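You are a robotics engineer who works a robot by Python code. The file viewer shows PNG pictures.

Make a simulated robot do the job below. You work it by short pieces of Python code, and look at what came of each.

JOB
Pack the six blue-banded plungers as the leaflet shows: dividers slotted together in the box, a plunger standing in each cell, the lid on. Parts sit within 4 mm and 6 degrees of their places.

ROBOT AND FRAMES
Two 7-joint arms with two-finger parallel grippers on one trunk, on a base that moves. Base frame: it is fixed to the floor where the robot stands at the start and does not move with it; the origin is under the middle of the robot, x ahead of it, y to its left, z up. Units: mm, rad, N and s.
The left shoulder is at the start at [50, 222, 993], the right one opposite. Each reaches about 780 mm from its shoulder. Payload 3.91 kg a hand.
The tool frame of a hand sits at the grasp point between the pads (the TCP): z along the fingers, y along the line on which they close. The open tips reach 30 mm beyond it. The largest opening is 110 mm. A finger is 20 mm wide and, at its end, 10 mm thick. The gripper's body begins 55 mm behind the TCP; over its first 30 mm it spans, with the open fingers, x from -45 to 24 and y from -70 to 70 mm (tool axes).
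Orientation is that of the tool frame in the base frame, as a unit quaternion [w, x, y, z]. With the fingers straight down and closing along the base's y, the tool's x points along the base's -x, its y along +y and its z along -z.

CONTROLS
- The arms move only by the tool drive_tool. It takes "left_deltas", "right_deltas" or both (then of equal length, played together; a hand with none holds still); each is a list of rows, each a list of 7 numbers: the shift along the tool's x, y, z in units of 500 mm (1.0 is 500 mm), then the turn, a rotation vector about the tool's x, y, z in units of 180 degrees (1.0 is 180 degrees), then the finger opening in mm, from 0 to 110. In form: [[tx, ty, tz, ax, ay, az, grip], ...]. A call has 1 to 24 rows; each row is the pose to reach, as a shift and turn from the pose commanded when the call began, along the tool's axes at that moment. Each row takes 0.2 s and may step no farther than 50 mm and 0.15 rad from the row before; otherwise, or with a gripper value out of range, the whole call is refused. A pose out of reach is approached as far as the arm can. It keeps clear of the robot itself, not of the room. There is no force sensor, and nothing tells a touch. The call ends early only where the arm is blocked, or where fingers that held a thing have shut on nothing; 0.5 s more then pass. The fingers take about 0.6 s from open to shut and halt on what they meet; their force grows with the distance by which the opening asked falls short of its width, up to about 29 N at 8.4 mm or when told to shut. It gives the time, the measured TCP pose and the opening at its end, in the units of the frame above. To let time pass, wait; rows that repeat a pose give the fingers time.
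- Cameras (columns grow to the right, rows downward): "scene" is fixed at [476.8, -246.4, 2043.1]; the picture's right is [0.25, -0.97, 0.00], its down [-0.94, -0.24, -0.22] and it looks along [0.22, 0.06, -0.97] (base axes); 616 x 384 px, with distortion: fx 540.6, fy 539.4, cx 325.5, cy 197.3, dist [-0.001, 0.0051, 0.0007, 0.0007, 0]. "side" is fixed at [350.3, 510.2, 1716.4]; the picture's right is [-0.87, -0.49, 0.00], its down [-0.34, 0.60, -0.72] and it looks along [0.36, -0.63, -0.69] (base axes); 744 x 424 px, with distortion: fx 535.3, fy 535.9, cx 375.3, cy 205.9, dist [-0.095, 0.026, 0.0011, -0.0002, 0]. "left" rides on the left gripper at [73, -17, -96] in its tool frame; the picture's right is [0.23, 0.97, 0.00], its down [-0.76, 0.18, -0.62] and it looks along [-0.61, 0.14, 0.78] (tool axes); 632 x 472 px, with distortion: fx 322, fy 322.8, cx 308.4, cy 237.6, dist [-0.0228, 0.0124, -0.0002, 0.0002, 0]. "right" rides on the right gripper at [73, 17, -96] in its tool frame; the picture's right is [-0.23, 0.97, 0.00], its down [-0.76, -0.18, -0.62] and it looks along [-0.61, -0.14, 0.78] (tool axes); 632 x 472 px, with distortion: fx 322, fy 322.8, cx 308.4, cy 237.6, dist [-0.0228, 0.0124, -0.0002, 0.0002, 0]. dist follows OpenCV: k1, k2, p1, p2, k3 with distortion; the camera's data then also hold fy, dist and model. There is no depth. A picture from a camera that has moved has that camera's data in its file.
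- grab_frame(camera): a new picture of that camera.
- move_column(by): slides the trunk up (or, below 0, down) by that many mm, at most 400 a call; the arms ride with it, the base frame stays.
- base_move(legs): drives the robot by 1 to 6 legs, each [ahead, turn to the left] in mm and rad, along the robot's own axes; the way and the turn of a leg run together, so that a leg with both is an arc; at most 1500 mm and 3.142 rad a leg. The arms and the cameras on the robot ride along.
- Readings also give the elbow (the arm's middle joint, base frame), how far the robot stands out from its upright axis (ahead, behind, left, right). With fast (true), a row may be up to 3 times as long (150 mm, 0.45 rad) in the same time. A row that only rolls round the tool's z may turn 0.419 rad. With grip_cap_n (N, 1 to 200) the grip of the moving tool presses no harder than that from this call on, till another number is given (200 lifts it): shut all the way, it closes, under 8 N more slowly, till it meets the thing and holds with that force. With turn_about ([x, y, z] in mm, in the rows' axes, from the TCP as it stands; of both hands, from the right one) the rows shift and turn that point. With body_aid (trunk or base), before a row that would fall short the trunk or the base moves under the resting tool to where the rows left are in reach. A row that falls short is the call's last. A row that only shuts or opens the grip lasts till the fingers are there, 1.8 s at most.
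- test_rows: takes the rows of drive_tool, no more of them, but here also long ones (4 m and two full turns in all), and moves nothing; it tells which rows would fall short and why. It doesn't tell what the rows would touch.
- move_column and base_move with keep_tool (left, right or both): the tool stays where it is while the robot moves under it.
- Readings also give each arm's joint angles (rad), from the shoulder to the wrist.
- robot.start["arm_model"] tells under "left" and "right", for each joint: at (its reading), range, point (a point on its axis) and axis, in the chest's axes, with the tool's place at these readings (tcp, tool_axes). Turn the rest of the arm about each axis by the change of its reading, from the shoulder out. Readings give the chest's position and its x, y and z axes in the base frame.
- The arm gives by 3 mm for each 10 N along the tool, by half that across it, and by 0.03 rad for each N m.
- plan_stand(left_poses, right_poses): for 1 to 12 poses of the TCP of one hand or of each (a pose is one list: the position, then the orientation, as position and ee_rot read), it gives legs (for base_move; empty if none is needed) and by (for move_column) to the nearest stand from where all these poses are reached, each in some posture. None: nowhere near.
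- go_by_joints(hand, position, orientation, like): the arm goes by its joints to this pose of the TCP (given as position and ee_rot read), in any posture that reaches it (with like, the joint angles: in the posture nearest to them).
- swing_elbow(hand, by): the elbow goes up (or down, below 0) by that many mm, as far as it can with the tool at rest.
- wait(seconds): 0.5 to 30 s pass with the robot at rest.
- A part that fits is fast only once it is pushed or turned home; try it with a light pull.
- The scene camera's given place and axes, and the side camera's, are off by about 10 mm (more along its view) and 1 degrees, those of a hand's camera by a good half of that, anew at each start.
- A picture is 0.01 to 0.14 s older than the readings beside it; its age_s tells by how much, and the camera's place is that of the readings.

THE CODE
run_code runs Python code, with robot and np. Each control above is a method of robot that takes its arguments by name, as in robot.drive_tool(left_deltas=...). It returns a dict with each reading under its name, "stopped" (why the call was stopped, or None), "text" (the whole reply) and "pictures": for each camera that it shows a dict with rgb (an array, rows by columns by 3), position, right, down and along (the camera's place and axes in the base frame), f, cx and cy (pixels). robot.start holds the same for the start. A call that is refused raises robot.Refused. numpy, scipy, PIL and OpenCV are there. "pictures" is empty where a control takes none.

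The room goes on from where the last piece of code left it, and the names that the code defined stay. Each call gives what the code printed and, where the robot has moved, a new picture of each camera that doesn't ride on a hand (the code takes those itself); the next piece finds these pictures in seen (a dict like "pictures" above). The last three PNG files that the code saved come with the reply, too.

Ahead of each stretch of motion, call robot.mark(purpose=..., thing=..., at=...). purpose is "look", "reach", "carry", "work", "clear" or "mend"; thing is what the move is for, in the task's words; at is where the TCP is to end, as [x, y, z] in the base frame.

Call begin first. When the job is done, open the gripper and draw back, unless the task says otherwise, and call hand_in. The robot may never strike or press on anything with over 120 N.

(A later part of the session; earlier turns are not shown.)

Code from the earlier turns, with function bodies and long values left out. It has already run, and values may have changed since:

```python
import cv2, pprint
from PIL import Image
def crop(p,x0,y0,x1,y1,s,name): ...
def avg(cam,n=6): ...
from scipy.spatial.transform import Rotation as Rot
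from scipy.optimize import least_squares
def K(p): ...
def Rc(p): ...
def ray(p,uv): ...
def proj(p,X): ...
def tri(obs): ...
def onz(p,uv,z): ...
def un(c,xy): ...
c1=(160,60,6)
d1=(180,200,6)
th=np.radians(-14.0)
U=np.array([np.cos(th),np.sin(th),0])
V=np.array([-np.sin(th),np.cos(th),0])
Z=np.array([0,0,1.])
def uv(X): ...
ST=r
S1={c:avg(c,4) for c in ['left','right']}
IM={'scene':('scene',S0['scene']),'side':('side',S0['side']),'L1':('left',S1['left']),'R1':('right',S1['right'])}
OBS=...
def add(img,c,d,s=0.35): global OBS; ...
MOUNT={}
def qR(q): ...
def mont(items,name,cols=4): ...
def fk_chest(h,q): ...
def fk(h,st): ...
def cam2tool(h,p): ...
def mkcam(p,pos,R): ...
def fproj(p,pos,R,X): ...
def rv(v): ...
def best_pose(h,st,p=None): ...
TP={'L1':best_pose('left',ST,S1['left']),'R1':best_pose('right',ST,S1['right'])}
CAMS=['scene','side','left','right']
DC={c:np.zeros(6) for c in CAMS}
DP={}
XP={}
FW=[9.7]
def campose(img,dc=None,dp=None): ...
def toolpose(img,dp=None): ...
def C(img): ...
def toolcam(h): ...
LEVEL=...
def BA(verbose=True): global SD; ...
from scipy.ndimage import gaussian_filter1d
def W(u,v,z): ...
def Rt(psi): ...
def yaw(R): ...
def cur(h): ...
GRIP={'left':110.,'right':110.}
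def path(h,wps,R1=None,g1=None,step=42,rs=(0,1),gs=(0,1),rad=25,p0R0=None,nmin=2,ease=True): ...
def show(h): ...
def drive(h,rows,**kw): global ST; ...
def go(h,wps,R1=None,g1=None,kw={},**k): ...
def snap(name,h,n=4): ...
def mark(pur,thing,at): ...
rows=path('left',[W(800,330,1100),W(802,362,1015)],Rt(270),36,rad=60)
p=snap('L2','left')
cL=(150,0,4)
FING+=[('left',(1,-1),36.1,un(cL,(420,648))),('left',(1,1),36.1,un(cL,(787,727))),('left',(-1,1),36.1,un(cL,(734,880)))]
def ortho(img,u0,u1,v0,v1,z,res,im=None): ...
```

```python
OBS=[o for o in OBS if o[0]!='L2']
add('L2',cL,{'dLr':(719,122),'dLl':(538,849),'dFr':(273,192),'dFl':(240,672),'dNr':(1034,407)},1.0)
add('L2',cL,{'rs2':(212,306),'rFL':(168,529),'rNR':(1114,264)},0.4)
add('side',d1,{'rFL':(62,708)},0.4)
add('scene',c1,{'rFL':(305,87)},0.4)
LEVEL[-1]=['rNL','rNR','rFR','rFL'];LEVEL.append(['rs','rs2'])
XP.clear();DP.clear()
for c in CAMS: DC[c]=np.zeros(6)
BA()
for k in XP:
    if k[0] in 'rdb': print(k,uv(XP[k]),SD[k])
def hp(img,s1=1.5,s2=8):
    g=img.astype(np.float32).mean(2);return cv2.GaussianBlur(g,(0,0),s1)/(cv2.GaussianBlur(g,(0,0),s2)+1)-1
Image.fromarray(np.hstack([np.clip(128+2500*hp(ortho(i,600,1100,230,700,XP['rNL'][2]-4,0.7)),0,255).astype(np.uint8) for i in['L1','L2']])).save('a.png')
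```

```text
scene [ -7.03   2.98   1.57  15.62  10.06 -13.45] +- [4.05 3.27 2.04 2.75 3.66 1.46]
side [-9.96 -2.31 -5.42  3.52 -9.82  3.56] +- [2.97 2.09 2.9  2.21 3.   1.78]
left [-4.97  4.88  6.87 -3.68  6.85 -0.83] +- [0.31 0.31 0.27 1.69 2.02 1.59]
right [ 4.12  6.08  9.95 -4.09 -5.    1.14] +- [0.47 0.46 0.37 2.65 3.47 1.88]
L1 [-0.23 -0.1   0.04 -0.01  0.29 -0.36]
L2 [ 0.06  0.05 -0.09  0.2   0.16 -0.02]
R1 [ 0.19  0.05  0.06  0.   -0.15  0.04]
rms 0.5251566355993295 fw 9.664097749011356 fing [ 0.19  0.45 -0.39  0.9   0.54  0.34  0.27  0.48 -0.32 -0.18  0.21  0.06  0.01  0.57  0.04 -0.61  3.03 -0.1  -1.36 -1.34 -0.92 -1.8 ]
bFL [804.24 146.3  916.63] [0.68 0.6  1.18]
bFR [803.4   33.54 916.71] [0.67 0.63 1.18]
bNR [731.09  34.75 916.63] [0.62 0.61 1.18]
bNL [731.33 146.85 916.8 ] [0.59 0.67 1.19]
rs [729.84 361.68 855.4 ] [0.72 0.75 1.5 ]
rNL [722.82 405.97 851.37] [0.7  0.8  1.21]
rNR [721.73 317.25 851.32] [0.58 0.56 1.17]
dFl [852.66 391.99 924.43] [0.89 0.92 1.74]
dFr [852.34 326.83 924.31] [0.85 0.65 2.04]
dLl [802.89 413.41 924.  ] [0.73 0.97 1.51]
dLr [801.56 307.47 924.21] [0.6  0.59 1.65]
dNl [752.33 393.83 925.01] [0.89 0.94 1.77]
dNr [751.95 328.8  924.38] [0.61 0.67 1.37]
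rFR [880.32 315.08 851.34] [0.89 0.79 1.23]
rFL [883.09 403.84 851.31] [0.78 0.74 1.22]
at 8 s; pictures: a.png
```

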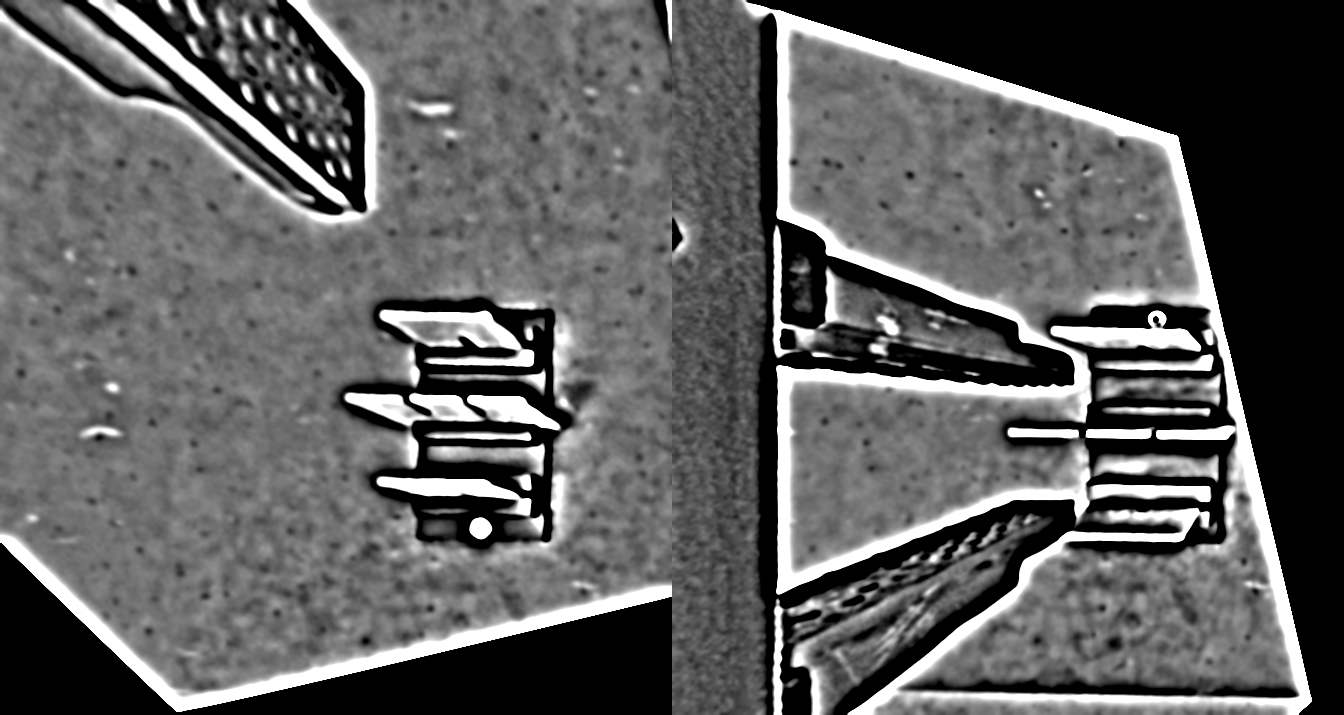

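```python
FW[:]=[9.7,0.9,847.0]  # half width, pad corner offset, table z
PAIRS={}
def undist(p,uvs): return cv2.undistortPointsIter(np.array(uvs,float).reshape(-1,1,2),K(p),np.array(p['dist']),None,None,(3,50,1e-9)).reshape(-1,2)
def green(o):
    f=cv2.GaussianBlur(o.astype(np.float32),(0,0),1.5)+1
    m=(f[...,1]/f[...,0]>1.025)&(f[...,1]/f[...,2]>1.04)&(f[...,1]>55)
    return m
def match(a,b,res=0.8,hw=18,sr=7,thr=0.7,s1=1.8):
    u0,u1,v0,v1=620,1200,-540,620
    A=ortho(a,u0,u1,v0,v1,FW[2],res);B=ortho(b,u0,u1,v0,v1,FW[2],res)
    m=cv2.erode((green(A)&green(B)).astype(np.uint8),np.ones((2*hw+25,2*hw+25),np.uint8),borderValue=0)
    HA,HB=hp(A,s1,6),hp(B,s1,6);out=[]
    for y in range(40,A.shape[0]-40,24):
        for x in range(40,A.shape[1]-40,24):
            if not m[y,x]:continue
            r=cv2.matchTemplate(HB[y-hw-sr:y+hw+sr+1,x-hw-sr:x+hw+sr+1],HA[y-hw:y+hw+1,x-hw:x+hw+1],cv2.TM_CCOEFF_NORMED)
            j,i=np.unravel_index(r.argmax(),r.shape)
            if r[j,i]<thr or min(i,j)==0 or max(i,j)==2*sr:continue
            dx=i-sr+.5*(r[j,i-1]-r[j,i+1])/(r[j,i-1]-2*r[j,i]+r[j,i+1]);dy=j-sr+.5*(r[j-1,i]-r[j+1,i])/(r[j-1,i]-2*r[j,i]+r[j+1,i])
            out.append((W(u1-y*res,v1-x*res,FW[2]),W(u1-(y+dy)*res,v1-(x+dx)*res,FW[2])))
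    if len(out)<2: print(a,b,'no matches');return
    Xa,Xb=np.array([o[0] for o in out]),np.array([o[1] for o in out])
    def nrm(i,X):
        t,R=campose(i);c=(X-t)@R;return c/c[:,2:]
    PAIRS[(a,b)]=(nrm(a,Xa),nrm(b,Xb));print(a,b,len(out),'mean diff',uv((Xb-Xa).mean(0)),'sd',(Xb-Xa).std(0))
def BA(verbose=True):
    from collections import Counter
    cnt=Counter(o[1] for o in OBS);names=[k for k in cnt if cnt[k]>=2];ix={k:i for i,k in enumerate(names)}
    obs=[o for o in OBS if o[1] in ix];imgs=sorted({o[0] for o in obs});alli=sorted(set(imgs)|{i for p in PAIRS for i in p});him=[i for i in alli if i in TP]
    for k in names:
        if k not in XP: XP[k]=tri([(C(o[0]),o[2]) for o in obs if o[1]==k])[0]
    by={i:[o for o in obs if o[0]==i] for i in imgs}
    dat={i:(np.array([ix[o[1]] for o in by[i]]),np.array([o[2] for o in by[i]]),np.array([o[3] for o in by[i]])[:,None]) for i in imgs}
    x0=np.concatenate([DC[c] for c in CAMS]+[FW]+[DP.get(i,np.zeros(6)) for i in him]+[XP[k] for k in names])
    n0=27+6*len(him)
    def unpack(x): return {c:x[6*i:6*i+6] for i,c in enumerate(CAMS)},x[24:27],{m:x[27+6*i:33+6*i] for i,m in enumerate(him)},x[n0:].reshape(-1,3)
    def res(x,rep=False):
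        dc,fw,dp,X=unpack(x);out=[];cp={i:campose(i,dc,dp) for i in alli}
        for i in imgs:
            j,u,s=dat[i];out.append(((fproj(IM[i][1],*cp[i],X[j])-u)/s).ravel())
        for h in('left','right'):
            F=[f for f in FING if f[0]==h];d=dc[h]
            out.append(((fproj(S1[h],MOUNT[h][0]+d[:3],rv(d[3:]/1000)@MOUNT[h][1],[[f[1][0]*fw[0],f[1][1]*(f[2]/2+fw[1]),30] for f in F])-[f[3] for f in F])/0.5).ravel())
        for c in CAMS: out.append(dc[c]/(np.array([12,12,12,17,17,17.])*(1 if c in('scene','side') else 0.6)))
        for i in him: out.append(dp[i]/np.array([.45,.45,.45,1,1,1.]))
        for g in LEVEL:
            z=X[[ix[k] for k in g if k in ix],2]
            if len(z)>1: out.append((z-z.mean())/0.3)
        for (a,b),(na,nb) in PAIRS.items():
            Y=[];sg=0
            for i,n_ in((a,na),(b,nb)):
                t,R=cp[i];d=n_@R.T;k=(fw[2]-t[2])/d[:,2:];Y.append((t+d*k)[:,:2]);sg+=(0.7 if i in('scene','side') else 0.5 if i=='L1' else .35)**2
            e=Y[0]-Y[1];out.append(e.ravel()/np.sqrt(sg)/max(1,np.sqrt(len(e)/25)))
            if rep and verbose: print('  pair',a,b,len(e),e.mean(0),e.std(0))
        return np.concatenate(out)
    s=least_squares(res,x0,loss='soft_l1',f_scale=2,max_nfev=30);res(s.x,True)
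    dc,fw,dp,X=unpack(s.x);DC.update(dc);DP.update(dp);FW[:]=fw
    sd=np.sqrt(np.diag(np.linalg.pinv(s.jac.T@s.jac)))
    global SD;SD={k:sd[n0+3*ix[k]:n0+3*ix[k]+3] for k in names}
    for k in names: XP[k]=X[ix[k]]
    for i,c in enumerate(CAMS): print(c,DC[c],'+-',sd[6*i:6*i+6])
    for i in him: print(i,DP[i])
    n=0
    for i in imgs:
        for o in by[i]:
            e=s.fun[n:n+2];n+=2
            if np.abs(e).max()>2.2: print('  big',i,o[1],e*o[3])
    print('rms',np.sqrt(np.mean(s.fun[:n]**2)),'fw',fw,'fing',s.fun[n:n+2*len(FING)]*.5)
for a,b in[('L1','L2'),('L1','R1'),('L1','scene'),('L1','side'),('R1','scene'),('R1','side'),('L2','scene'),('L2','side'),('scene','side')]: match(a,b)
BA()
for k in XP:
    if k[0] in 'rdbPp': print(k,uv(XP[k]),SD[k])
```

```text
L1 L2 47 mean diff [0.68 0.13 0.  ] sd [0.41 0.36 0.  ]
L1 R1 82 mean diff [ 0.24 -1.1   0.  ] sd [0.47 0.53 0.  ]
L1 scene 373 mean diff [0.06 0.87 0.  ] sd [0.41 0.84 0.  ]
L1 side 318 mean diff [1.72 0.32 0.  ] sd [0.99 0.47 0.  ]
R1 scene 228 mean diff [-0.49  0.56  0.  ] sd [0.54 0.45 0.  ]
R1 side 128 mean diff [0.31 1.15 0.  ] sd [0.61 0.71 0.  ]
L2 scene 84 mean diff [-0.62  1.33  0.  ] sd [0.29 0.38 0.  ]
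L2 side 70 mean diff [1.06 0.49 0.  ] sd [0.47 0.41 0.  ]
scene side 460 mean diff [ 1.11 -0.19  0.  ] sd [0.48 1.04 0.  ]
  pair L1 L2 47 [-0.08 -0.01] [0.3  0.33]
  pair L1 R1 82 [0.02 0.01] [0.34 0.46]
  pair L1 scene 373 [ 0.02 -0.16] [0.31 0.38]
  pair L1 side 318 [-0.05 -0.05] [0.33 0.36]
  pair R1 scene 228 [ 0.08 -0.06] [0.37 0.41]
  pair R1 side 128 [-0.11 -0.07] [0.4  0.44]
  pair L2 scene 84 [ 0.01 -0.07] [0.29 0.29]
  pair L2 side 70 [-0.09 -0.04] [0.34 0.4 ]
  pair scene side 460 [-0.14  0.1 ] [0.36 0.39]
scene [ -9.35   6.51   0.06  13.25   7.78 -16.32] +- [1.89 1.57 1.23 1.21 1.61 1.14]
side [-4.65 -3.07 -2.06  3.06 -5.27  1.2 ] +- [1.28 1.07 1.28 0.75 0.9  1.18]
left [-3.    4.99  4.37 -3.08  3.91  0.93] +- [0.35 0.2  0.5  0.98 1.06 1.34]
right [ 5.72  6.7   7.41 -5.09 -5.17  4.07] +- [0.39 0.3  0.5  1.39 1.71 1.44]
L1 [-0.16 -0.34 -0.05 -0.25  0.11 -1.04]
L2 [-0.21  0.32 -0.24  0.17  0.71  0.36]
R1 [ 0.43  0.02  0.3   0.33 -0.26 -0.55]
  big L1 bNL [-0.87  0.11]
rms 0.6115890336195754 fw [  9.87   1.19 850.67] fing [-0.17  0.77 -0.59  1.06  0.07  0.24 -0.11  0.3   0.57 -0.37 -0.06 -0.95  0.37 -1.56 -0.26  0.13  0.35  0.29 -0.16  0.1   0.02 -1.09]
bFL [803.61 145.47 920.37] [0.62 0.57 1.1 ]
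bFR [802.55  32.99 920.46] [0.57 0.53 1.1 ]
bNR [730.4   34.39 920.4 ] [0.51 0.51 1.1 ]
bNL [730.91 146.11 920.55] [0.5  0.68 1.11]
pFL [837.99 178.2  855.22] [0.65 0.59 1.1 ]
pNL [699.45 181.08 855.23] [0.52 0.53 1.09]
pNR [696.76   1.04 855.33] [0.75 0.74 1.09]
rs [730.07 360.29 858.85] [0.62 0.64 1.32]
rNL [723.16 404.45 854.84] [0.61 0.69 1.02]
rNR [721.86 316.15 854.8 ] [0.48 0.51 0.99]
dFl [852.39 390.36 927.75] [0.84 0.84 1.59]
dFr [851.88 325.37 927.81] [0.81 0.62 1.87]
dLl [802.82 411.77 927.4 ] [0.71 0.87 1.4 ]
dLr [801.34 306.16 927.65] [0.57 0.57 1.54]
dNl [752.39 392.36 928.53] [0.85 0.86 1.67]
dNr [751.95 327.49 927.78] [0.57 0.63 1.31]
P0 [ 787.95 -129.87  942.16] [0.57 0.49 0.87]
P1 [ 786.71 -199.8   942.19] [0.67 0.57 0.9 ]
P2 [ 785.39 -269.52  942.21] [0.7  0.64 0.9 ]
P3 [ 718.57 -128.88  942.26] [0.74 0.76 0.91]
P4 [ 717.32 -198.49  942.23] [0.77 0.79 0.91]
P5 [ 716.1  -268.45  942.21] [0.63 0.61 0.9 ]
ps [753.8  -86.01 858.19] [0.84 0.88 1.71]
pFR [835.38  -0.33 855.41] [0.61 0.51 1.07]
rFR [880.34 313.64 854.8 ] [0.82 0.73 1.04]
ps2 [ 750.41 -312.35  858.19] [0.79 0.8  1.76]
rFL [882.66 402.19 854.78] [0.65 0.66 1.02]
at 8 s; pictures: none, as the robot has not moved
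```

```python
from scipy.ndimage import map_coordinates
def edgepts(c,A,B,n=15,r=3.0,sign=0,ch=None,X=None):
    """subpixel edge along the projected segment A-B. sign: +1 brighter to the image-right-hand normal"""
    if X is None: X=np.array(A)[None]+np.linspace(0,1,n)[:,None]*(np.array(B)-np.array(A))[None]
    pp=proj(c,X);t=np.gradient(pp,axis=0);t/=np.linalg.norm(t,axis=1)[:,None];N=np.stack([-t[:,1],t[:,0]],1)
    im=c['rgb'].astype(float);s=np.arange(-r-1,r+1.01,.1);out=[]
    for p,nn,tt in zip(pp,N,t):
        pr=0
        for k in(-1,0,1):
            q=p+k*tt+s[:,None]*nn;pr=pr+np.stack([map_coordinates(im[...,j],[q[:,1],q[:,0]],order=1,mode='nearest') for j in range(3)],1)
        g=gaussian_filter1d(pr,6,axis=0,order=1)
        g=np.linalg.norm(g,axis=1) if sign==0 and ch is None else (np.abs(g@np.array(ch,float)) if sign==0 else sign*(g@np.array(ch if ch is not None else[1,1,1],float)))
        k=10+np.argmax(g[10:-10]);out.append(p+s[k]*nn)
    return np.array(out)
def onplane(c,uvs,n,d):
    nn=undist(c,uvs);D=np.c_[nn,np.ones(len(nn))]@Rc(c).T;o=c['position'];return o+D*((d-o@n)/(D@n))[:,None]
def UV(X): return np.stack([X@U,X@V,X[:,2]],1)
c=C('L2')
for nm,(ua,va),(ub,vb) in[('long',(801.4,310),(802.8,409)),('far',(851.7,330),(852.5,387)),('near',(751.6,331),(752.4,380))]:
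    for z in[928.7]:
        fits=[]
        for o,sg in((-1.5,1),(1.5,-1)):
            e=UV(onplane(c,edgepts(c,W(ua+o,va,z),W(ub+o,vb,z),40,2.5,sg),Z,z));vm=(va+vb)/2
            s=least_squares(lambda x:x[0]+x[1]*(e[:,1]-vm)-e[:,0],[ua,0],loss='soft_l1',f_scale=.1);fits.append(s.x)
        print(nm,'v',vm,'u',fits[0][0],fits[1][0],'slope deg',np.degrees([f[1] for f in fits]))
print('bottom R',UV(onplane(c,[un(cL,(695,68))],V,305.5)))
print('along top',UV(onplane(c,[un(cL,p) for p in[(721,110),(714,137),(648,405),(640,431),(636,450),(591,642),(581,662),(578,680),(538,849),(275,183),(272,205),(240,672),(1037,400),(1032,418)]],Z,928.7)))
print('bottom',uv(tri([(c,un(cL,(695,68))),(C('L1'),un((365,40,8),(214,502)))])[0]))
print('bottom L side',UV(onplane(C('side'),[un(d1,(176,875)),un(d1,(240,733)),un(d1,(334,666))],U,801)))
print('short slot',UV(onplane(C('side'),[un(d1,(390,808))],U,750.5)),UV(onplane(C('side'),[un(d1,(207,614))],U,850.5)))
```

```text
long v 359.5 u 800.4930282358181 803.7914841397128 slope deg [1.06 1.04]
far v 358.5 u 850.4059245288399 853.6498375336527 slope deg [0.95 1.16]
near v 355.5 u 750.5557332145526 753.8157543960401 slope deg [1.08 1.07]
bottom R [[801.09 305.5  856.28]]
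along top [[801.29 304.99 928.7 ]
 [801.36 307.76 928.7 ]
 [801.77 338.84 928.7 ]
 [802.03 342.3  928.7 ]
 [801.97 344.83 928.7 ]
 [802.05 373.2  928.7 ]
 [802.83 376.66 928.7 ]
 [802.66 379.62 928.7 ]
 [802.88 410.83 928.7 ]
 [851.23 324.29 928.7 ]
 [851.43 326.7  928.7 ]
 [852.19 389.78 928.7 ]
 [752.09 326.39 928.7 ]
 [751.79 328.67 928.7 ]]
bottom [800.6  306.03 857.22]
bottom L side [[801.   411.74 857.47]
 [801.   377.38 897.79]
 [801.   342.43 896.99]]
short slot [[750.5  359.71 891.59]] [[850.5  357.3  891.41]]
at 8 s; pictures: none, as the robot has not moved
```

```python
tg=W(802.15,358.9,935)
mark('reach','long divider',tg)
go('left',[tg+40*Z,tg],Rt(268.95),20,step=30,rs=(0,.6),p0R0=toolpose('L2'))
p=snap('L3','left');crop(p,130,0,480,340,3.5,'a.png')
```

```text
left uvz [800.91 358.46 934.61] yaw 268.68 tilt(mrad u,v) [3.89 4.95] w 20.0 q [2.014, 1.054, -2.136, 1.815, -1.408, 1.354, -0.913] elb [ 567.  519. 1183.] chest [369.3, -44.6, 1123.6] stopped None t 9.0
at 9 s; pictures: scene, side, a.png
```

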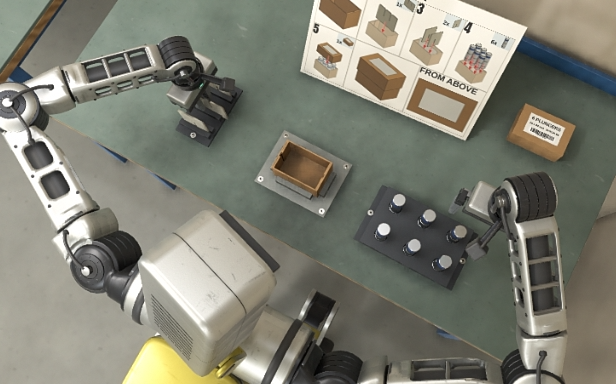

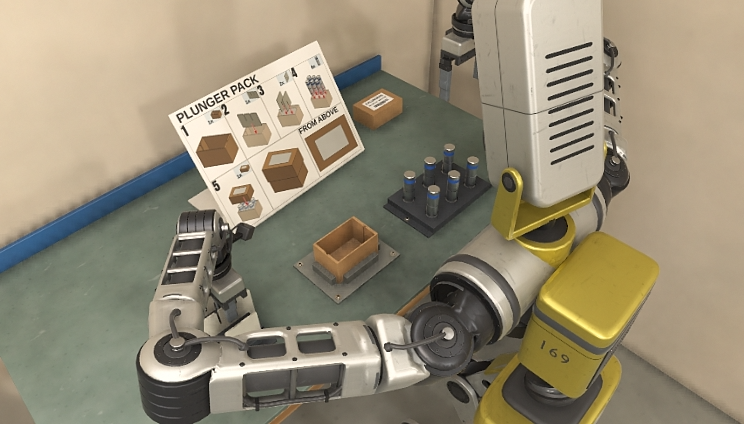

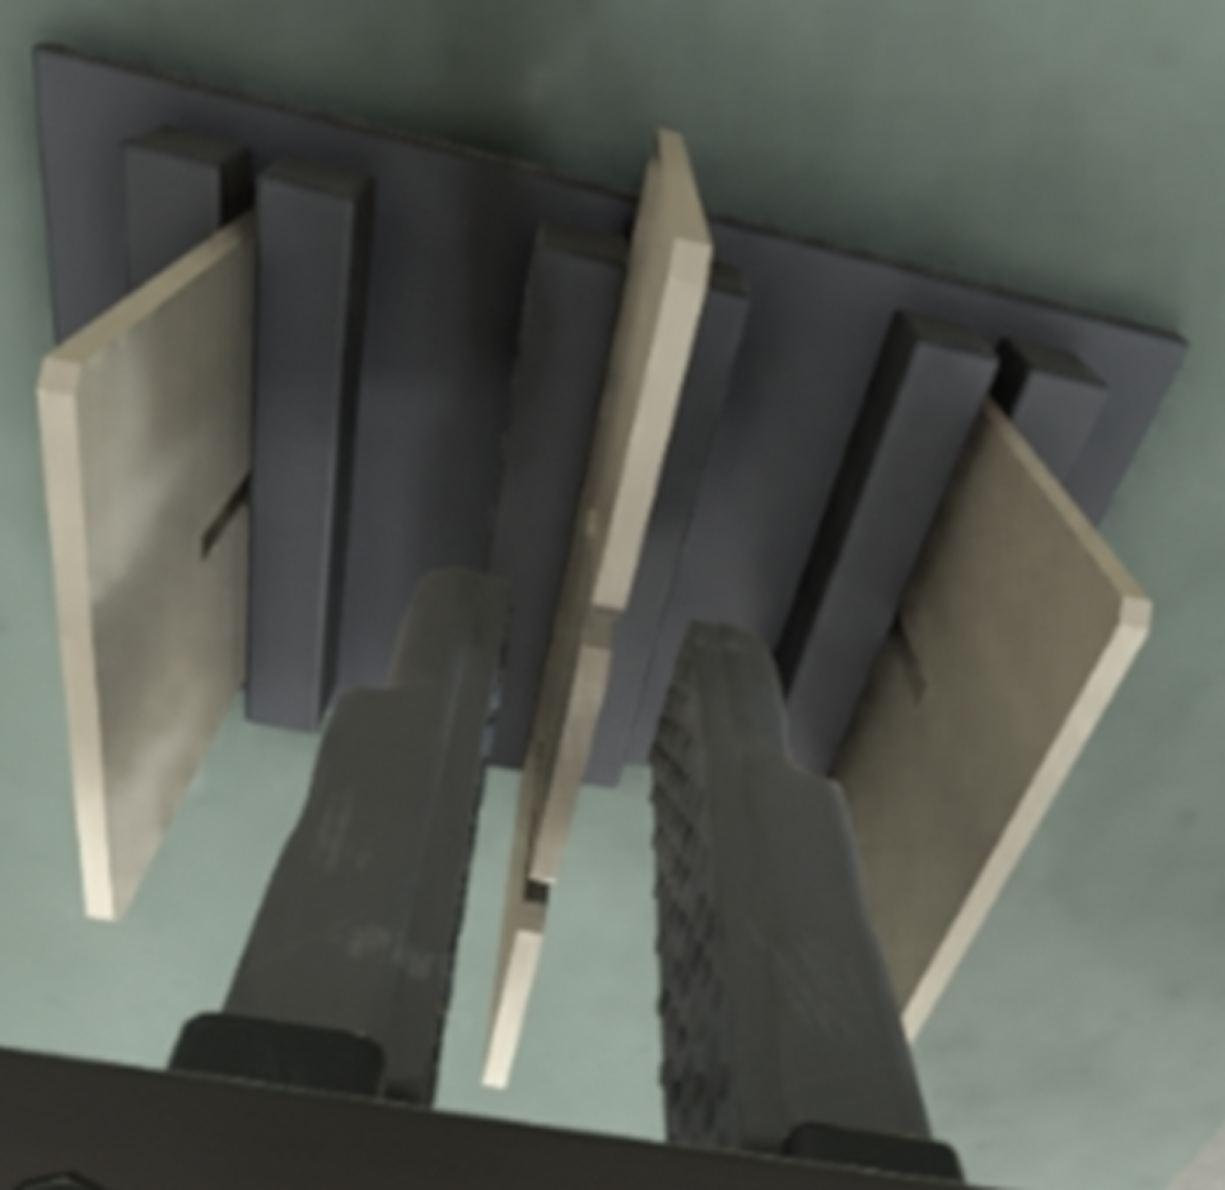

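```python
c3L=(130,0,3.5)
add('L3',c3L,{'dLr':(689,260),'dLl':(494,1087),'dFr':(59,375),'dFl':(103,920),'dNr':(1133,612)},1.0)
add('L3',c3L,{'rFR':(34,48),'rNR':(1187,343),'dLr0':(693,241),'dLr1':(684,282),'dLs1':(610,607),'dLs2':(543,880),'dFr0':(62,358),'dFr1':(57,391)},0.4)
add('L2',cL,{'dLr0':(721,110),'dLr1':(714,137),'dLs1':(648,405),'dLs2':(591,642),'dFr0':(275,183),'dFr1':(272,205)},0.4)
match('L3','L1');match('L3','L2');match('L3','scene')
BA(False)
for k in XP:
    if k[0] in 'd': print(k,uv(XP[k]),SD[k])
def topline(c,ua,va,ub,vb,z,r=3):
    fits=[]
    for o,sg in((-1.5,1),(1.5,-1)):
        e=UV(onplane(c,edgepts(c,W(ua+o,va,z),W(ub+o,vb,z),40,r,sg),Z,z));vm=(va+vb)/2
        s=least_squares(lambda x:x[0]+x[1]*(e[:,1]-vm)-e[:,0],[ua,0],loss='soft_l1',f_scale=.1);fits.append(s.x)
    print('v',vm,'u',fits[0][0],fits[1][0],'slope deg',np.degrees([f[1] for f in fits]))
c=C('L3');zt=XP['dLs1'][2]
topline(c,801.4,310,802.8,409,zt);topline(c,851.7,330,852.5,387,zt);topline(c,751.6,331,752.4,380,zt)
t,R=toolpose('L3');print(uv(t),uv(t+20*R[:,2]),yaw(R))
```

```text
L3 L1 12 mean diff [0.01 0.01 0.  ] sd [0.51 0.24 0.  ]
L3 L2 21 mean diff [ 0.34 -0.01  0.  ] sd [0.35 0.25 0.  ]
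L3 scene 20 mean diff [0.26 0.11 0.  ] sd [0.53 0.32 0.  ]
scene [ -9.25   6.54   0.32  13.19   7.95 -16.22] +- [1.76 1.53 1.12 1.17 1.49 1.08]
side [-4.8  -2.79 -2.03  2.98 -5.24  1.26] +- [1.2  0.96 1.21 0.72 0.88 1.14]
left [-2.98  5.02  4.35 -2.94  3.83  1.09] +- [0.33 0.18 0.48 0.85 0.96 1.27]
right [ 5.7   6.71  7.41 -5.   -5.06  4.02] +- [0.38 0.3  0.48 1.37 1.68 1.41]
L1 [-0.17 -0.29 -0.06 -0.08  0.2  -0.84]
L2 [-0.23  0.53 -0.41 -0.01  0.86  0.48]
L3 [ 0.02 -0.17  0.18  0.26 -0.29 -0.27]
R1 [ 0.42 -0.02  0.27  0.31 -0.25 -0.53]
  big L1 bNL [-0.87  0.11]
rms 0.6014682872642062 fw [  9.87   1.19 850.47] fing [-0.16  0.79 -0.57  1.07  0.07  0.23 -0.12  0.29  0.56 -0.36 -0.07 -0.95  0.36 -1.57 -0.27  0.12  0.35  0.29 -0.14  0.1   0.03 -1.07]
dFl [852.59 390.59 927.18] [0.65 0.76 1.13]
dFr [851.47 325.76 927.49] [0.7  0.54 1.5 ]
dLl [802.8  411.99 926.93] [0.51 0.8  1.03]
dLr [801.28 306.42 927.64] [0.39 0.47 1.35]
dNl [752.35 392.52 928.34] [0.79 0.8  1.62]
dNr [751.95 327.71 927.42] [0.45 0.53 0.99]
dLr0 [801.12 305.36 926.12] [0.35 0.5  2.14]
dLr1 [801.34 307.97 928.42] [0.34 0.51 1.92]
dLs1 [800.91 341.09 920.61] [0.35 0.65 1.35]
dLs2 [801.96 374.77 925.52] [0.37 0.76 1.1 ]
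dFr0 [851.7  325.06 925.59] [0.53 0.46 1.18]
dFr1 [851.43 327.08 927.88] [0.53 0.46 1.14]
v 359.5 u 799.7591775471527 803.0634402741309 slope deg [0.98 1.01]
v 358.5 u 850.5892681610195 853.2831674585591 slope deg [ 2.01 -1.73]
v 355.5 u 750.7740526298945 753.6742587680274 slope deg [1.2  2.06]
[800.62 358.24 934.55] [800.7  358.36 914.55] 268.6741176977098
at 9 s; pictures: none, as the robot has not moved
```

```python
OBS=[o for o in OBS if o[1] not in('dLs1','dLs2')]
topline(c,801.2,310,802.8,409,928.3)
def rel(h,d,dyaw=0,g=None,n=1,tilt=(0,0),hold=0,**kw):
    p,R=cur(h);g1=GRIP[h] if g is None else g
    w=R.T@(np.radians(dyaw)*Z+tilt[0]/1000*U+tilt[1]/1000*V);t=R.T@W(*d)
    rows=[[*map(float,t*k/n/500),*map(float,w*k/n/np.pi),float(g1)] for k in range(1,n+1)]
    return drive(h,rows+[rows[-1]]*hold,**kw)
rel('left',(1.0,0.4,0),0.2,g=0,hold=2)
p=snap('L4','left');crop(p,130,0,480,340,3.5,'a.png')
```

```text
v 359.5 u 800.5228176937113 803.6750500770727 slope deg [1.04 1.01]
left uvz [802.57 359.45 935.37] yaw 268.69 tilt(mrad u,v) [2.36 4.38] w 2.0 q [2.012, 1.051, -2.135, 1.805, -1.405, 1.354, -0.92] elb [ 572.  519. 1184.] chest [369.3, -44.6, 1123.6] stopped None t 9.7
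at 10 s; pictures: scene, side, a.png
```

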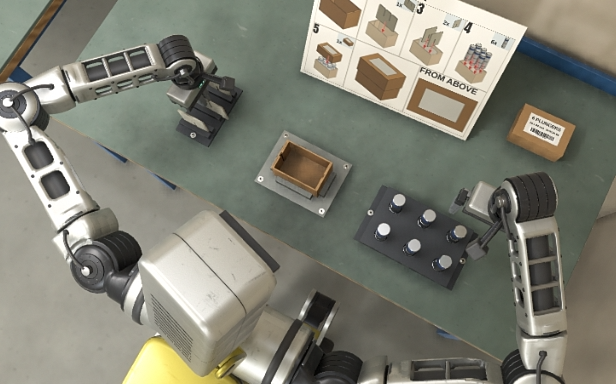

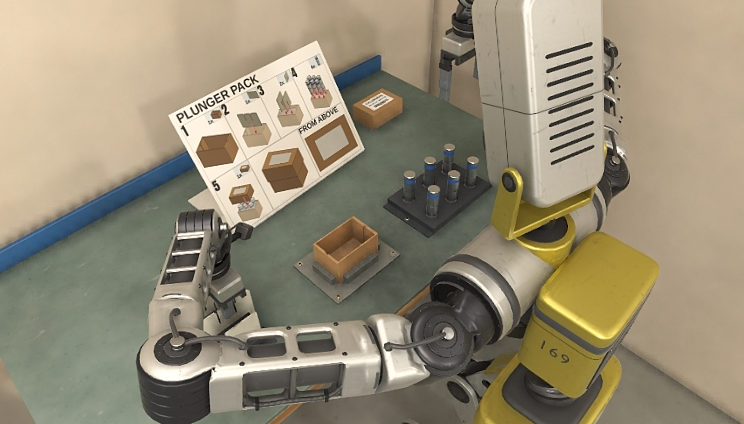

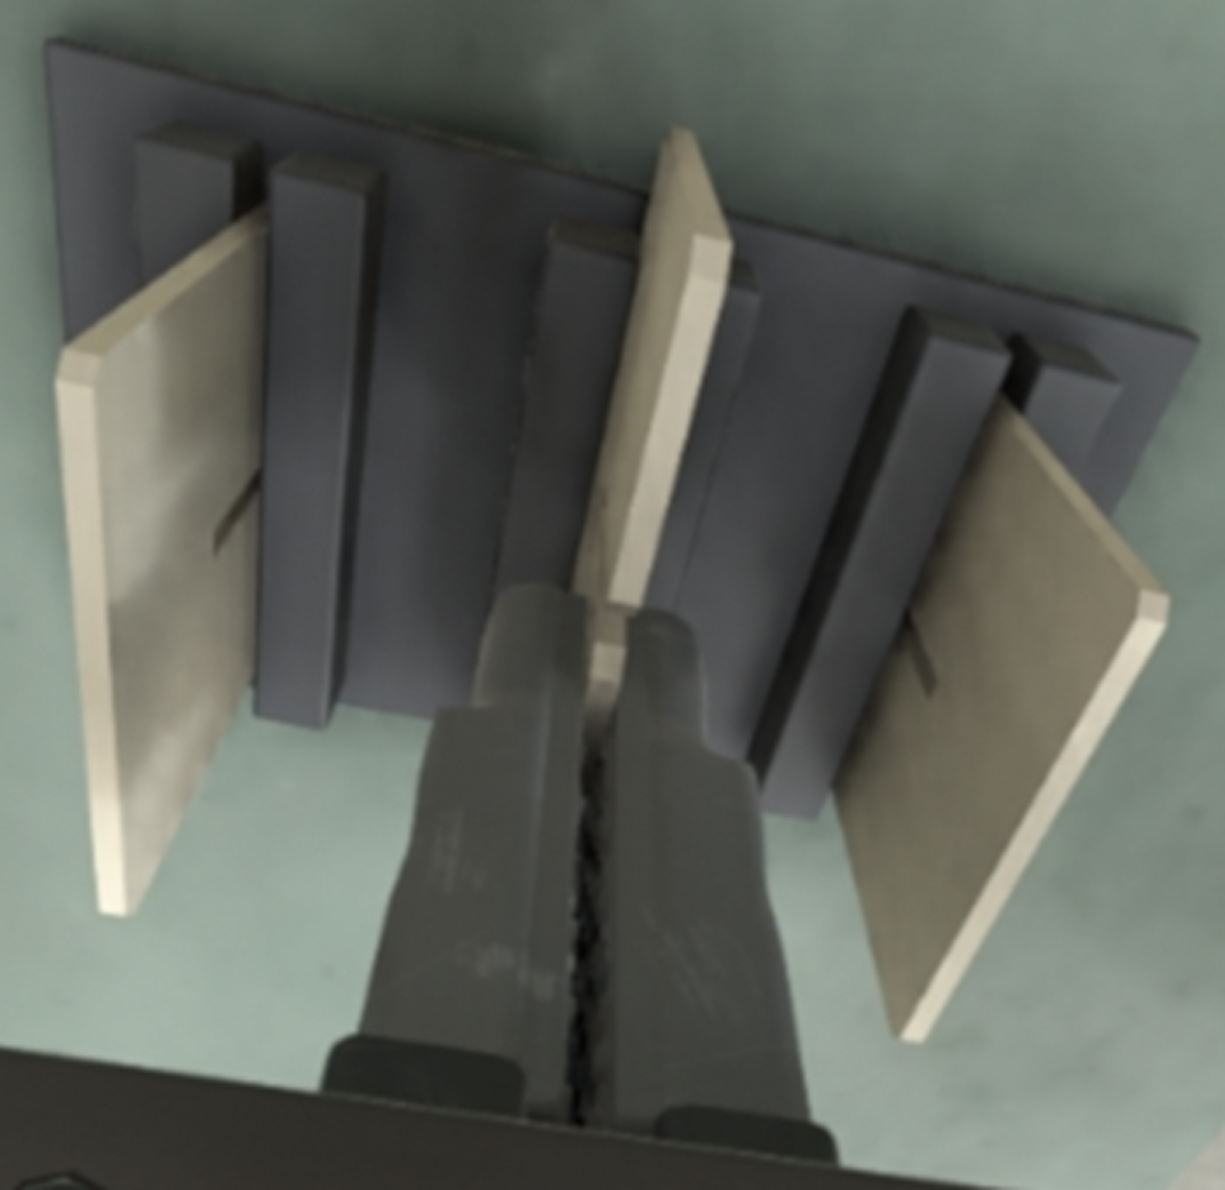

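```python
tg=W(766.9,90.1,1016)
mark('carry','long divider',W(766.9,90.1,938))
p0,_=cur('left')
go('left',[p0+95*Z,tg+22*Z,tg],Rt(269.2),step=40,rad=45,rs=(.3,.9))
p=snap('L5','left');crop(p,130,0,480,340,3.5,'a.png')
SA=avg('side',4);SB=avg('scene',4)
crop(SA,280,170,420,310,7,'b.png')
```

```text
left uvz [ 768.22   91.76 1014.88] yaw 269.29 tilt(mrad u,v) [ 2.64 -2.74] w 2.0 q [2.084, 0.37, -1.904, 1.78, -1.124, 1.356, -0.305] elb [ 670.  358. 1256.] chest [368.1, -45.1, 1123.4] stopped None t 12.4
at 12 s; pictures: scene, side, a.png, b.png
```

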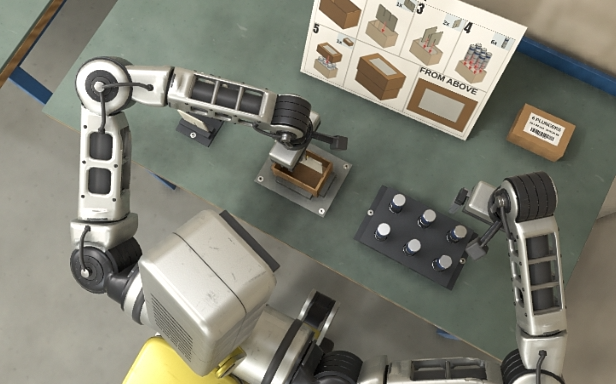

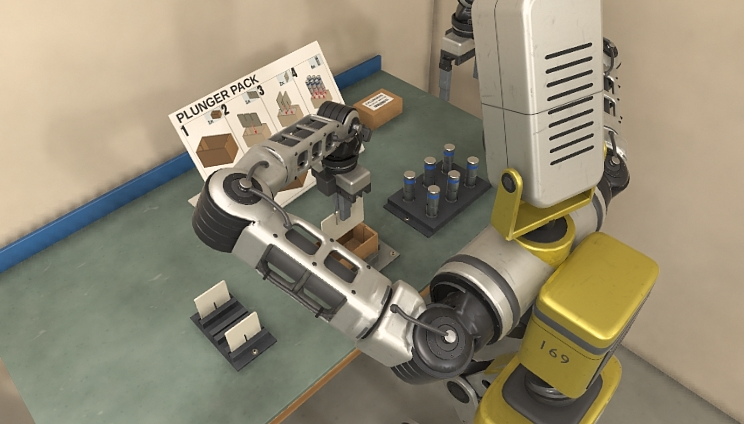

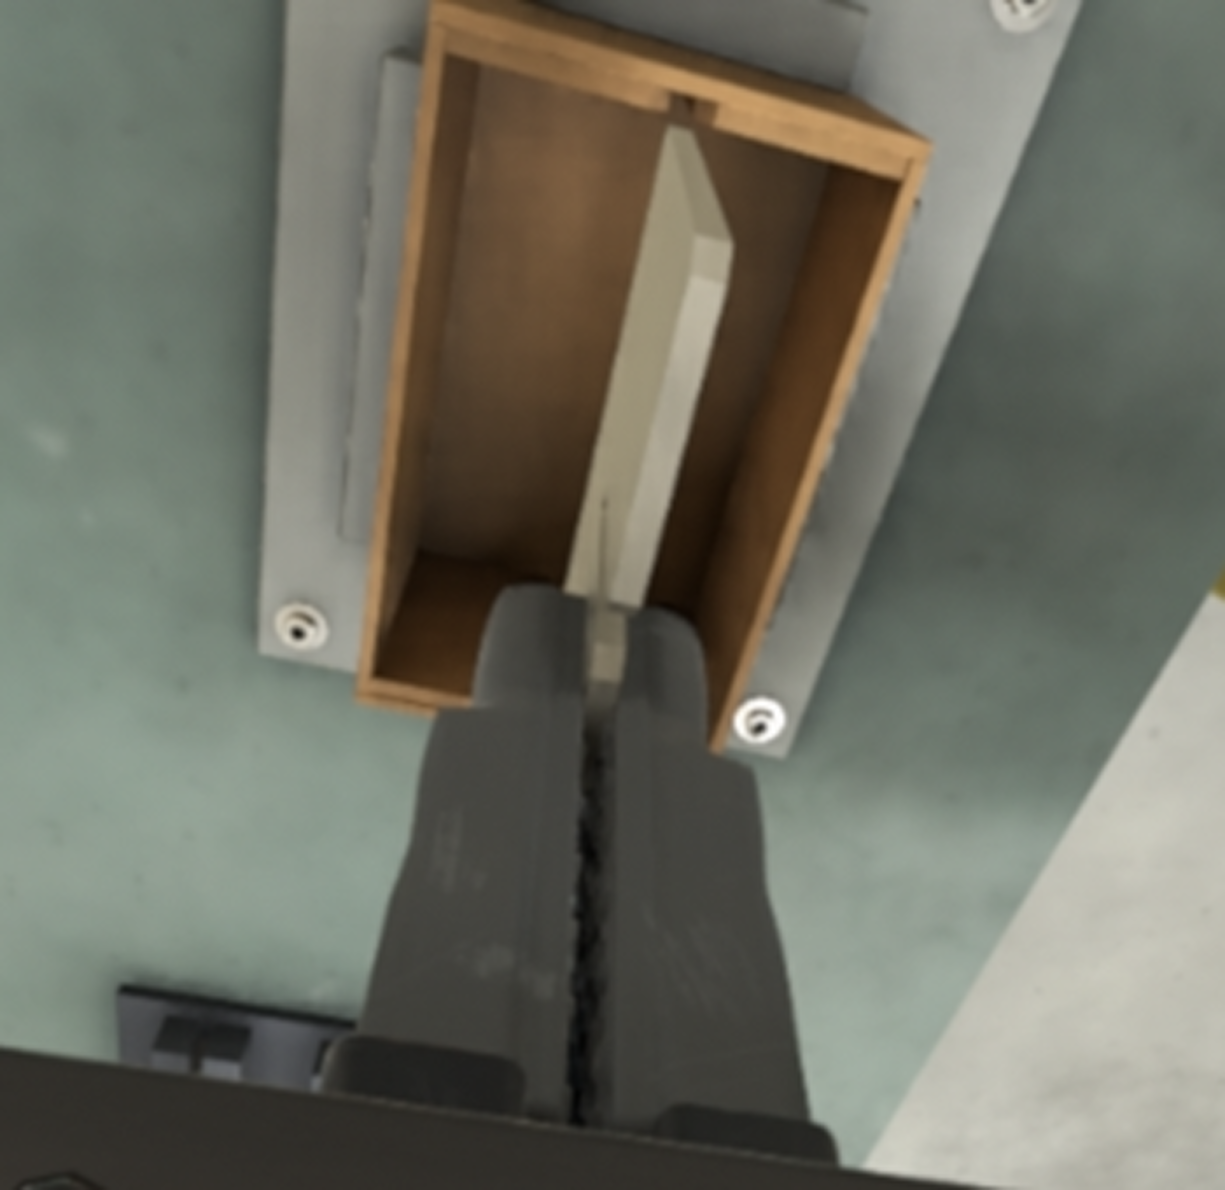

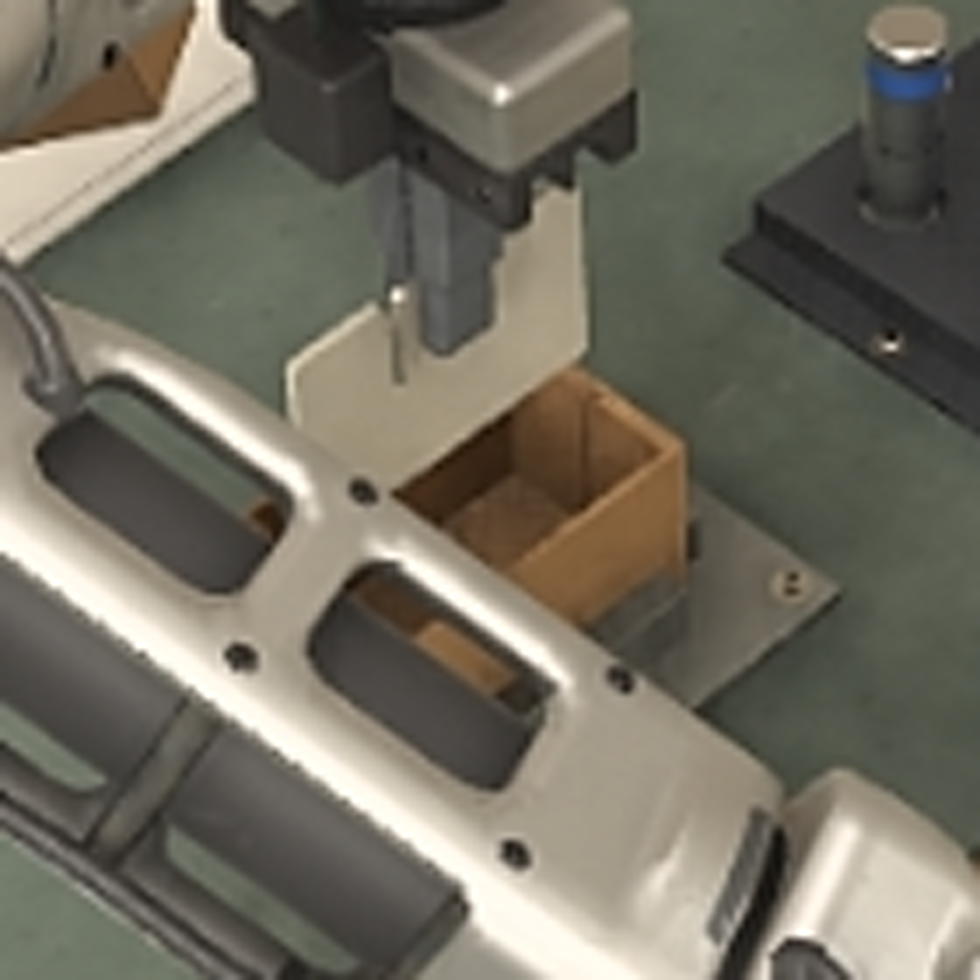

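```python
add('L5',c3L,{'sFL':(298,632),'sNL':(759,724),'pFL':(258,653),'pNL':(786,757),'bFL':(356,703),'bNR':(931,146),'bFR':(428,21),'rFR':(118,994),'iNR':(901,182),'iFR':(443,52),'iFL':(373,678)},0.4)
add('L1',(180,0,8),{'iNR':(284,66),'iFR':(254,546),'iFL':(853,699),'iNL':(941,263)},0.4)
add('scene',c1,{'iFL':(777,496),'iNL':(687,646),'iNR':(936,774),'iFR':(1018,617)},0.45)
add('side',d1,{'iFL':(818,264),'iNL':(950,364),'iNR':(1165,209)},0.45)
add('L4',c3L,{'rFR':(45,43),'rNR':(1198,338)},0.4)
LEVEL[2]+=['iFL','iFR','iNL','iNR']
OBS=[o for o in OBS if not(o[0]=='L1' and o[1]=='bNL')]
for b in['L1','scene','side','L2']: match('L5',b)
match('L4','L3');match('L4','L2')
BA(False)
for k in XP:
    if k[0] in 'bip': print(k,uv(XP[k]),SD[k])
crop(IM['L5'][1],290,5,370,85,12,'a.png')
```

```text
L5 L1 70 mean diff [-0.43  0.03  0.  ] sd [0.3  0.39 0.  ]
L5 scene 77 mean diff [-0.57  0.49  0.  ] sd [0.33 0.33 0.  ]
L5 side 59 mean diff [-0.37  0.29  0.  ] sd [0.31 0.49 0.  ]
L5 L2 no matches
L4 L3 27 mean diff [-0.56 -0.62  0.  ] sd [0.33 0.25 0.  ]
L4 L2 24 mean diff [-0.53 -0.5   0.  ] sd [0.33 0.31 0.  ]
scene [ -7.92   6.07   0.52  13.51   8.89 -16.27] +- [1.66 1.44 1.07 1.11 1.4  1.03]
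side [-4.16 -2.96 -1.75  3.16 -4.71  1.22] +- [1.11 0.9  1.13 0.68 0.83 1.08]
left [-3.16  5.13  4.52 -2.49  4.32  1.36] +- [0.3  0.16 0.45 0.73 0.82 1.15]
right [ 5.54  6.64  7.53 -5.17 -4.66  3.97] +- [0.36 0.3  0.45 1.36 1.64 1.39]
L1 [ 0.04 -0.16  0.03  0.   -0.06 -0.76]
L2 [-0.05  0.48 -0.38  0.18  1.08  0.31]
L3 [ 0.22 -0.25  0.22  0.45 -0.16 -0.46]
L4 [-0.42 -0.2  -0.38 -0.26 -0.49  0.32]
L5 [-0.3   0.26  0.16 -0.37  0.19 -0.05]
R1 [ 0.56 -0.1   0.32  0.3  -0.26 -0.54]
  big L1 bFR [1.62 0.26]
  big scene bFR [-0.97 -0.15]
rms 0.7081523086950278 fw [  9.85   1.12 850.29] fing [-0.24  0.77 -0.64  1.03  0.1   0.22 -0.06  0.29  0.61 -0.36 -0.2  -0.99  0.26 -1.6  -0.27  0.11  0.33  0.27 -0.13  0.08  0.05 -1.11]
bFL [804.2  145.67 919.86] [0.38 0.4  0.71]
bFR [802.5   35.19 920.15] [0.38 0.37 0.75]
bNR [730.67  34.6  919.9 ] [0.36 0.32 0.71]
bNL [732.1  144.77 919.95] [0.64 0.65 0.74]
pFL [838.41 178.55 855.16] [0.44 0.44 0.8 ]
pNL [699.37 180.98 855.1 ] [0.38 0.44 0.79]
pNR [696.9    1.05 855.2 ] [0.69 0.69 0.83]
ps [754.02 -86.07 857.88] [0.8  0.85 1.62]
pFR [835.55  -0.31 855.26] [0.53 0.46 0.81]
ps2 [ 750.62 -312.49  857.88] [0.74 0.73 1.67]
iNR [733.33  39.92 919.83] [0.36 0.33 0.72]
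iFR [800.23  38.6  919.85] [0.38 0.32 0.74]
iFL [801.39 139.55 919.79] [0.39 0.4  0.72]
iNL [735.62 140.89 919.95] [0.46 0.54 0.74]
at 12 s; pictures: a.png
```

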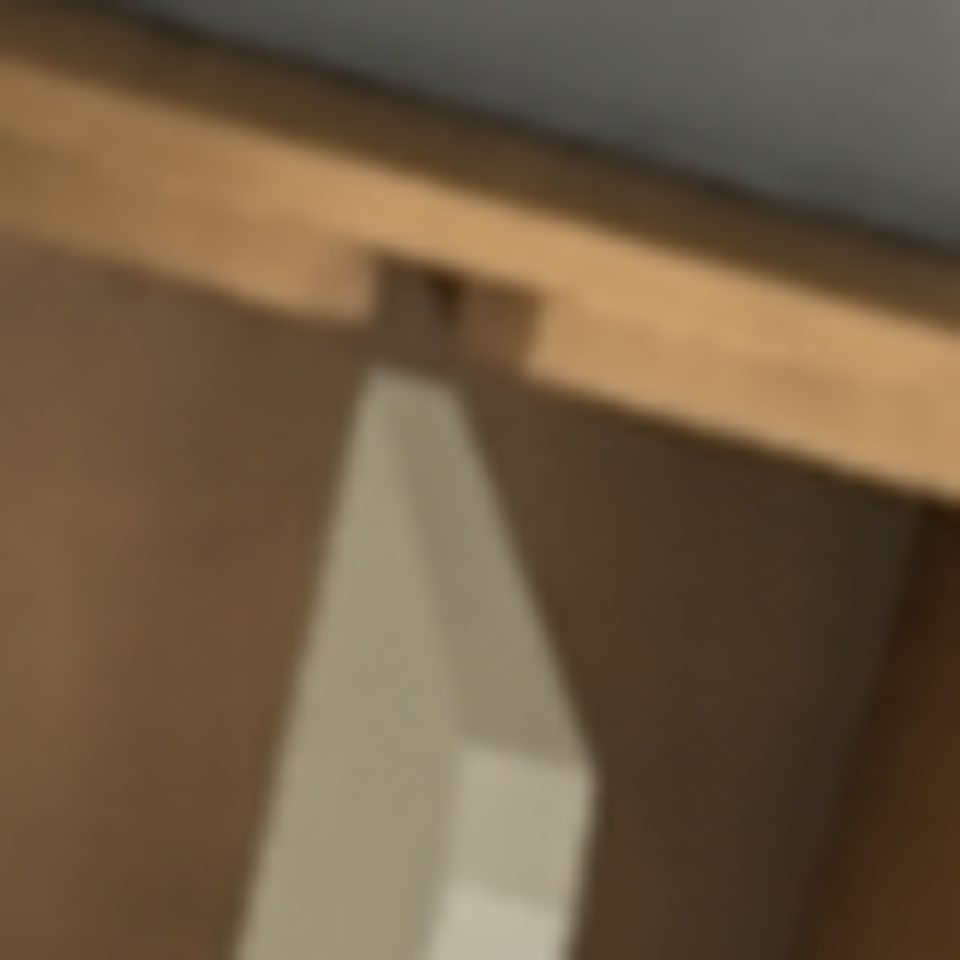

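```python
OBS=[o for o in OBS if not(o[0]=='L5' and o[1]=='bFR')]
BA(False)
BOX=dict(u=767.6,v=89.8,a=-0.8,z=919.9)
def B(x,y,z=0,b=None):
    b=b or BOX;a=np.radians(b['a']);return W(b['u']+x*np.cos(a)-y*np.sin(a),b['v']+x*np.sin(a)+y*np.cos(a),b['z']+z)
def toB(X,b=None):
    b=b or BOX;e=UV(np.atleast_2d(X))-[b['u'],b['v'],b['z']];a=np.radians(b['a'])
    return np.stack([e[:,0]*np.cos(a)+e[:,1]*np.sin(a),-e[:,0]*np.sin(a)+e[:,1]*np.cos(a),e[:,2]],1)
DRAW=[]
def bedge(c,axis,val,lo,hi,z=0,r=2.5,ch=None,sign=0,b=None,lab=''):
    b=b or BOX
    A,E=(B(val,lo,z,b),B(val,hi,z,b)) if axis==0 else (B(lo,val,z,b),B(hi,val,z,b))
    px=edgepts(c,A,E,30,r,sign,ch);e=toB(onplane(c,px,Z,b['z']+z),b);m=(lo+hi)/2;DRAW.append(px)
    s=least_squares(lambda x:x[0]+x[1]*(e[:,1-axis]-m)-e[:,axis],[val,0],loss='soft_l1',f_scale=.1)
    print(lab,'xy'[axis],'exp',val,'at',m,'-> %.2f  yaw %+.2f deg  mad %.2f'%(s.x[0],np.degrees(s.x[1])*(-1 if axis==0 else 1),np.median(abs(s.fun))));return s.x[0]
def over(c,box,name,segs=(),pts=()):
    x0,y0,x1,y1,s=box;im=cv2.resize(c['rgb'][y0:y1,x0:x1],None,fx=s,fy=s,interpolation=cv2.INTER_CUBIC)
    f=lambda q:((q-[x0,y0]+.5)*s-.5)
    for sg in segs: cv2.polylines(im,[(f(proj(c,np.array(sg)))*16).astype(np.int32)],False,(0,255,255),1,cv2.LINE_AA,4)
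    for P_ in pts:
        for q in f(np.array(P_)): cv2.circle(im,tuple((q*16).astype(int).tolist()),24,(255,0,0),-1,cv2.LINE_AA,4)
    Image.fromarray(im).save(name)
BOX['z']=np.mean([XP[k][2] for k in['bFL','bNR','iFR','iFL']]);print(BOX)
c=C('L5');DRAW.clear()
bedge(c,0,33.3,-45,45);bedge(c,0,-33.3,-45,40);bedge(c,0,36.3,-45,50,ch=(1,0,-1));bedge(c,0,-36.3,-45,40,ch=(1,0,-1))
bedge(c,1,-50.5,-30,30);bedge(c,1,-56.5,-33,28);bedge(c,1,50.5,16,31);bedge(c,1,56.5,23,34,ch=(1,0,-1))
over(c,(190,0,450,230,4.5),'a.png',pts=DRAW)
g=(290,5,12)
print('groove',toB(onplane(c,[un(g,p) for p in[(545,294),(525,374),(380,254),(300,310)]],Z,BOX['z'])))
tc=toolcam('left');Y=np.array([0,1.,0])
print('div in tool: top end',onplane(tc,[un(g,(465,740)),un(g,(595,772))],Z,8.7),onplane(tc,[un(g,(447,885)),un(g,(570,915))],Z,6.7))
print('bottom',onplane(tc,[un(g,(368,370)),un(g,(455,390))],Z,78))
t,R=toolpose('L5');print('tcp',toB(t),yaw(R),uv(R[:,2])*1000)
t4,R4=toolpose('L4');print('L4',uv(t4),yaw(R4),uv(R4[:,2])*1000)
```

```text
scene [ -7.85   5.73   0.5   13.76   8.97 -16.22] +- [1.66 1.43 1.08 1.1  1.4  1.02]
side [-4.17 -2.98 -1.68  3.2  -4.67  1.22] +- [1.11 0.9  1.13 0.68 0.82 1.08]
left [-3.19  5.14  4.55 -2.48  4.4   1.38] +- [0.3  0.17 0.45 0.74 0.82 1.15]
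right [ 5.51  6.63  7.55 -5.24 -4.59  3.95] +- [0.36 0.3  0.45 1.35 1.64 1.39]
L1 [ 0.03 -0.17  0.07  0.03 -0.07 -0.75]
L2 [-0.06  0.46 -0.35  0.23  1.09  0.31]
L3 [ 0.2  -0.26  0.24  0.48 -0.16 -0.45]
L4 [-0.43 -0.21 -0.36 -0.25 -0.49  0.32]
L5 [-0.24  0.36  0.07 -0.47  0.14 -0.08]
R1 [ 0.54 -0.12  0.31  0.3  -0.26 -0.54]
  big scene iNR [-0.99  0.03]
rms 0.6230643351210114 fw [  9.85   1.11 850.27] fing [-0.25  0.76 -0.64  1.03  0.11  0.22 -0.05  0.29  0.64 -0.36 -0.21 -1.    0.25 -1.61 -0.27  0.11  0.33  0.27 -0.12  0.08  0.05 -1.12]
{'u': 767.6, 'v': 89.8, 'a': -0.8, 'z': np.float64(919.6281713994234)}
 x exp 33.3 at 0.0 -> 33.61  yaw -0.17 deg  mad 0.05
 x exp -33.3 at -2.5 -> -33.71  yaw -0.24 deg  mad 0.03
 x exp 36.3 at 2.5 -> 36.15  yaw -0.23 deg  mad 0.04
 x exp -36.3 at -2.5 -> -36.24  yaw -0.22 deg  mad 0.04
 y exp -50.5 at 0.0 -> -50.64  yaw -0.30 deg  mad 0.03
 y exp -56.5 at -2.5 -> -56.16  yaw -0.29 deg  mad 0.03
 y exp 50.5 at 23.5 -> 50.38  yaw -1.01 deg  mad 0.03
 y exp 56.5 at 28.5 -> 56.64  yaw +0.20 deg  mad 0.02
groove [[ -5.07 -53.57   0.  ]
 [ -5.04 -50.68   0.  ]
 [  1.85 -53.37   0.  ]
 [  4.56 -50.74   0.  ]]
div in tool: top end [[53.28 -1.61  8.7 ]
 [53.32  1.52  8.7 ]] [[50.58 -1.42  6.7 ]
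 [50.61  1.55  6.7 ]]
bottom [[53.31 -1.66 78.  ]
 [53.43  1.68 78.  ]]
tcp [[ 0.34  2.6  95.42]] 269.28463636333373 [   2.6    -3.13 -999.99]
L4 [802.3  359.18 934.95] 268.70801715297154 [   2.2     4.61 -999.99]
at 12 s; pictures: a.png
```

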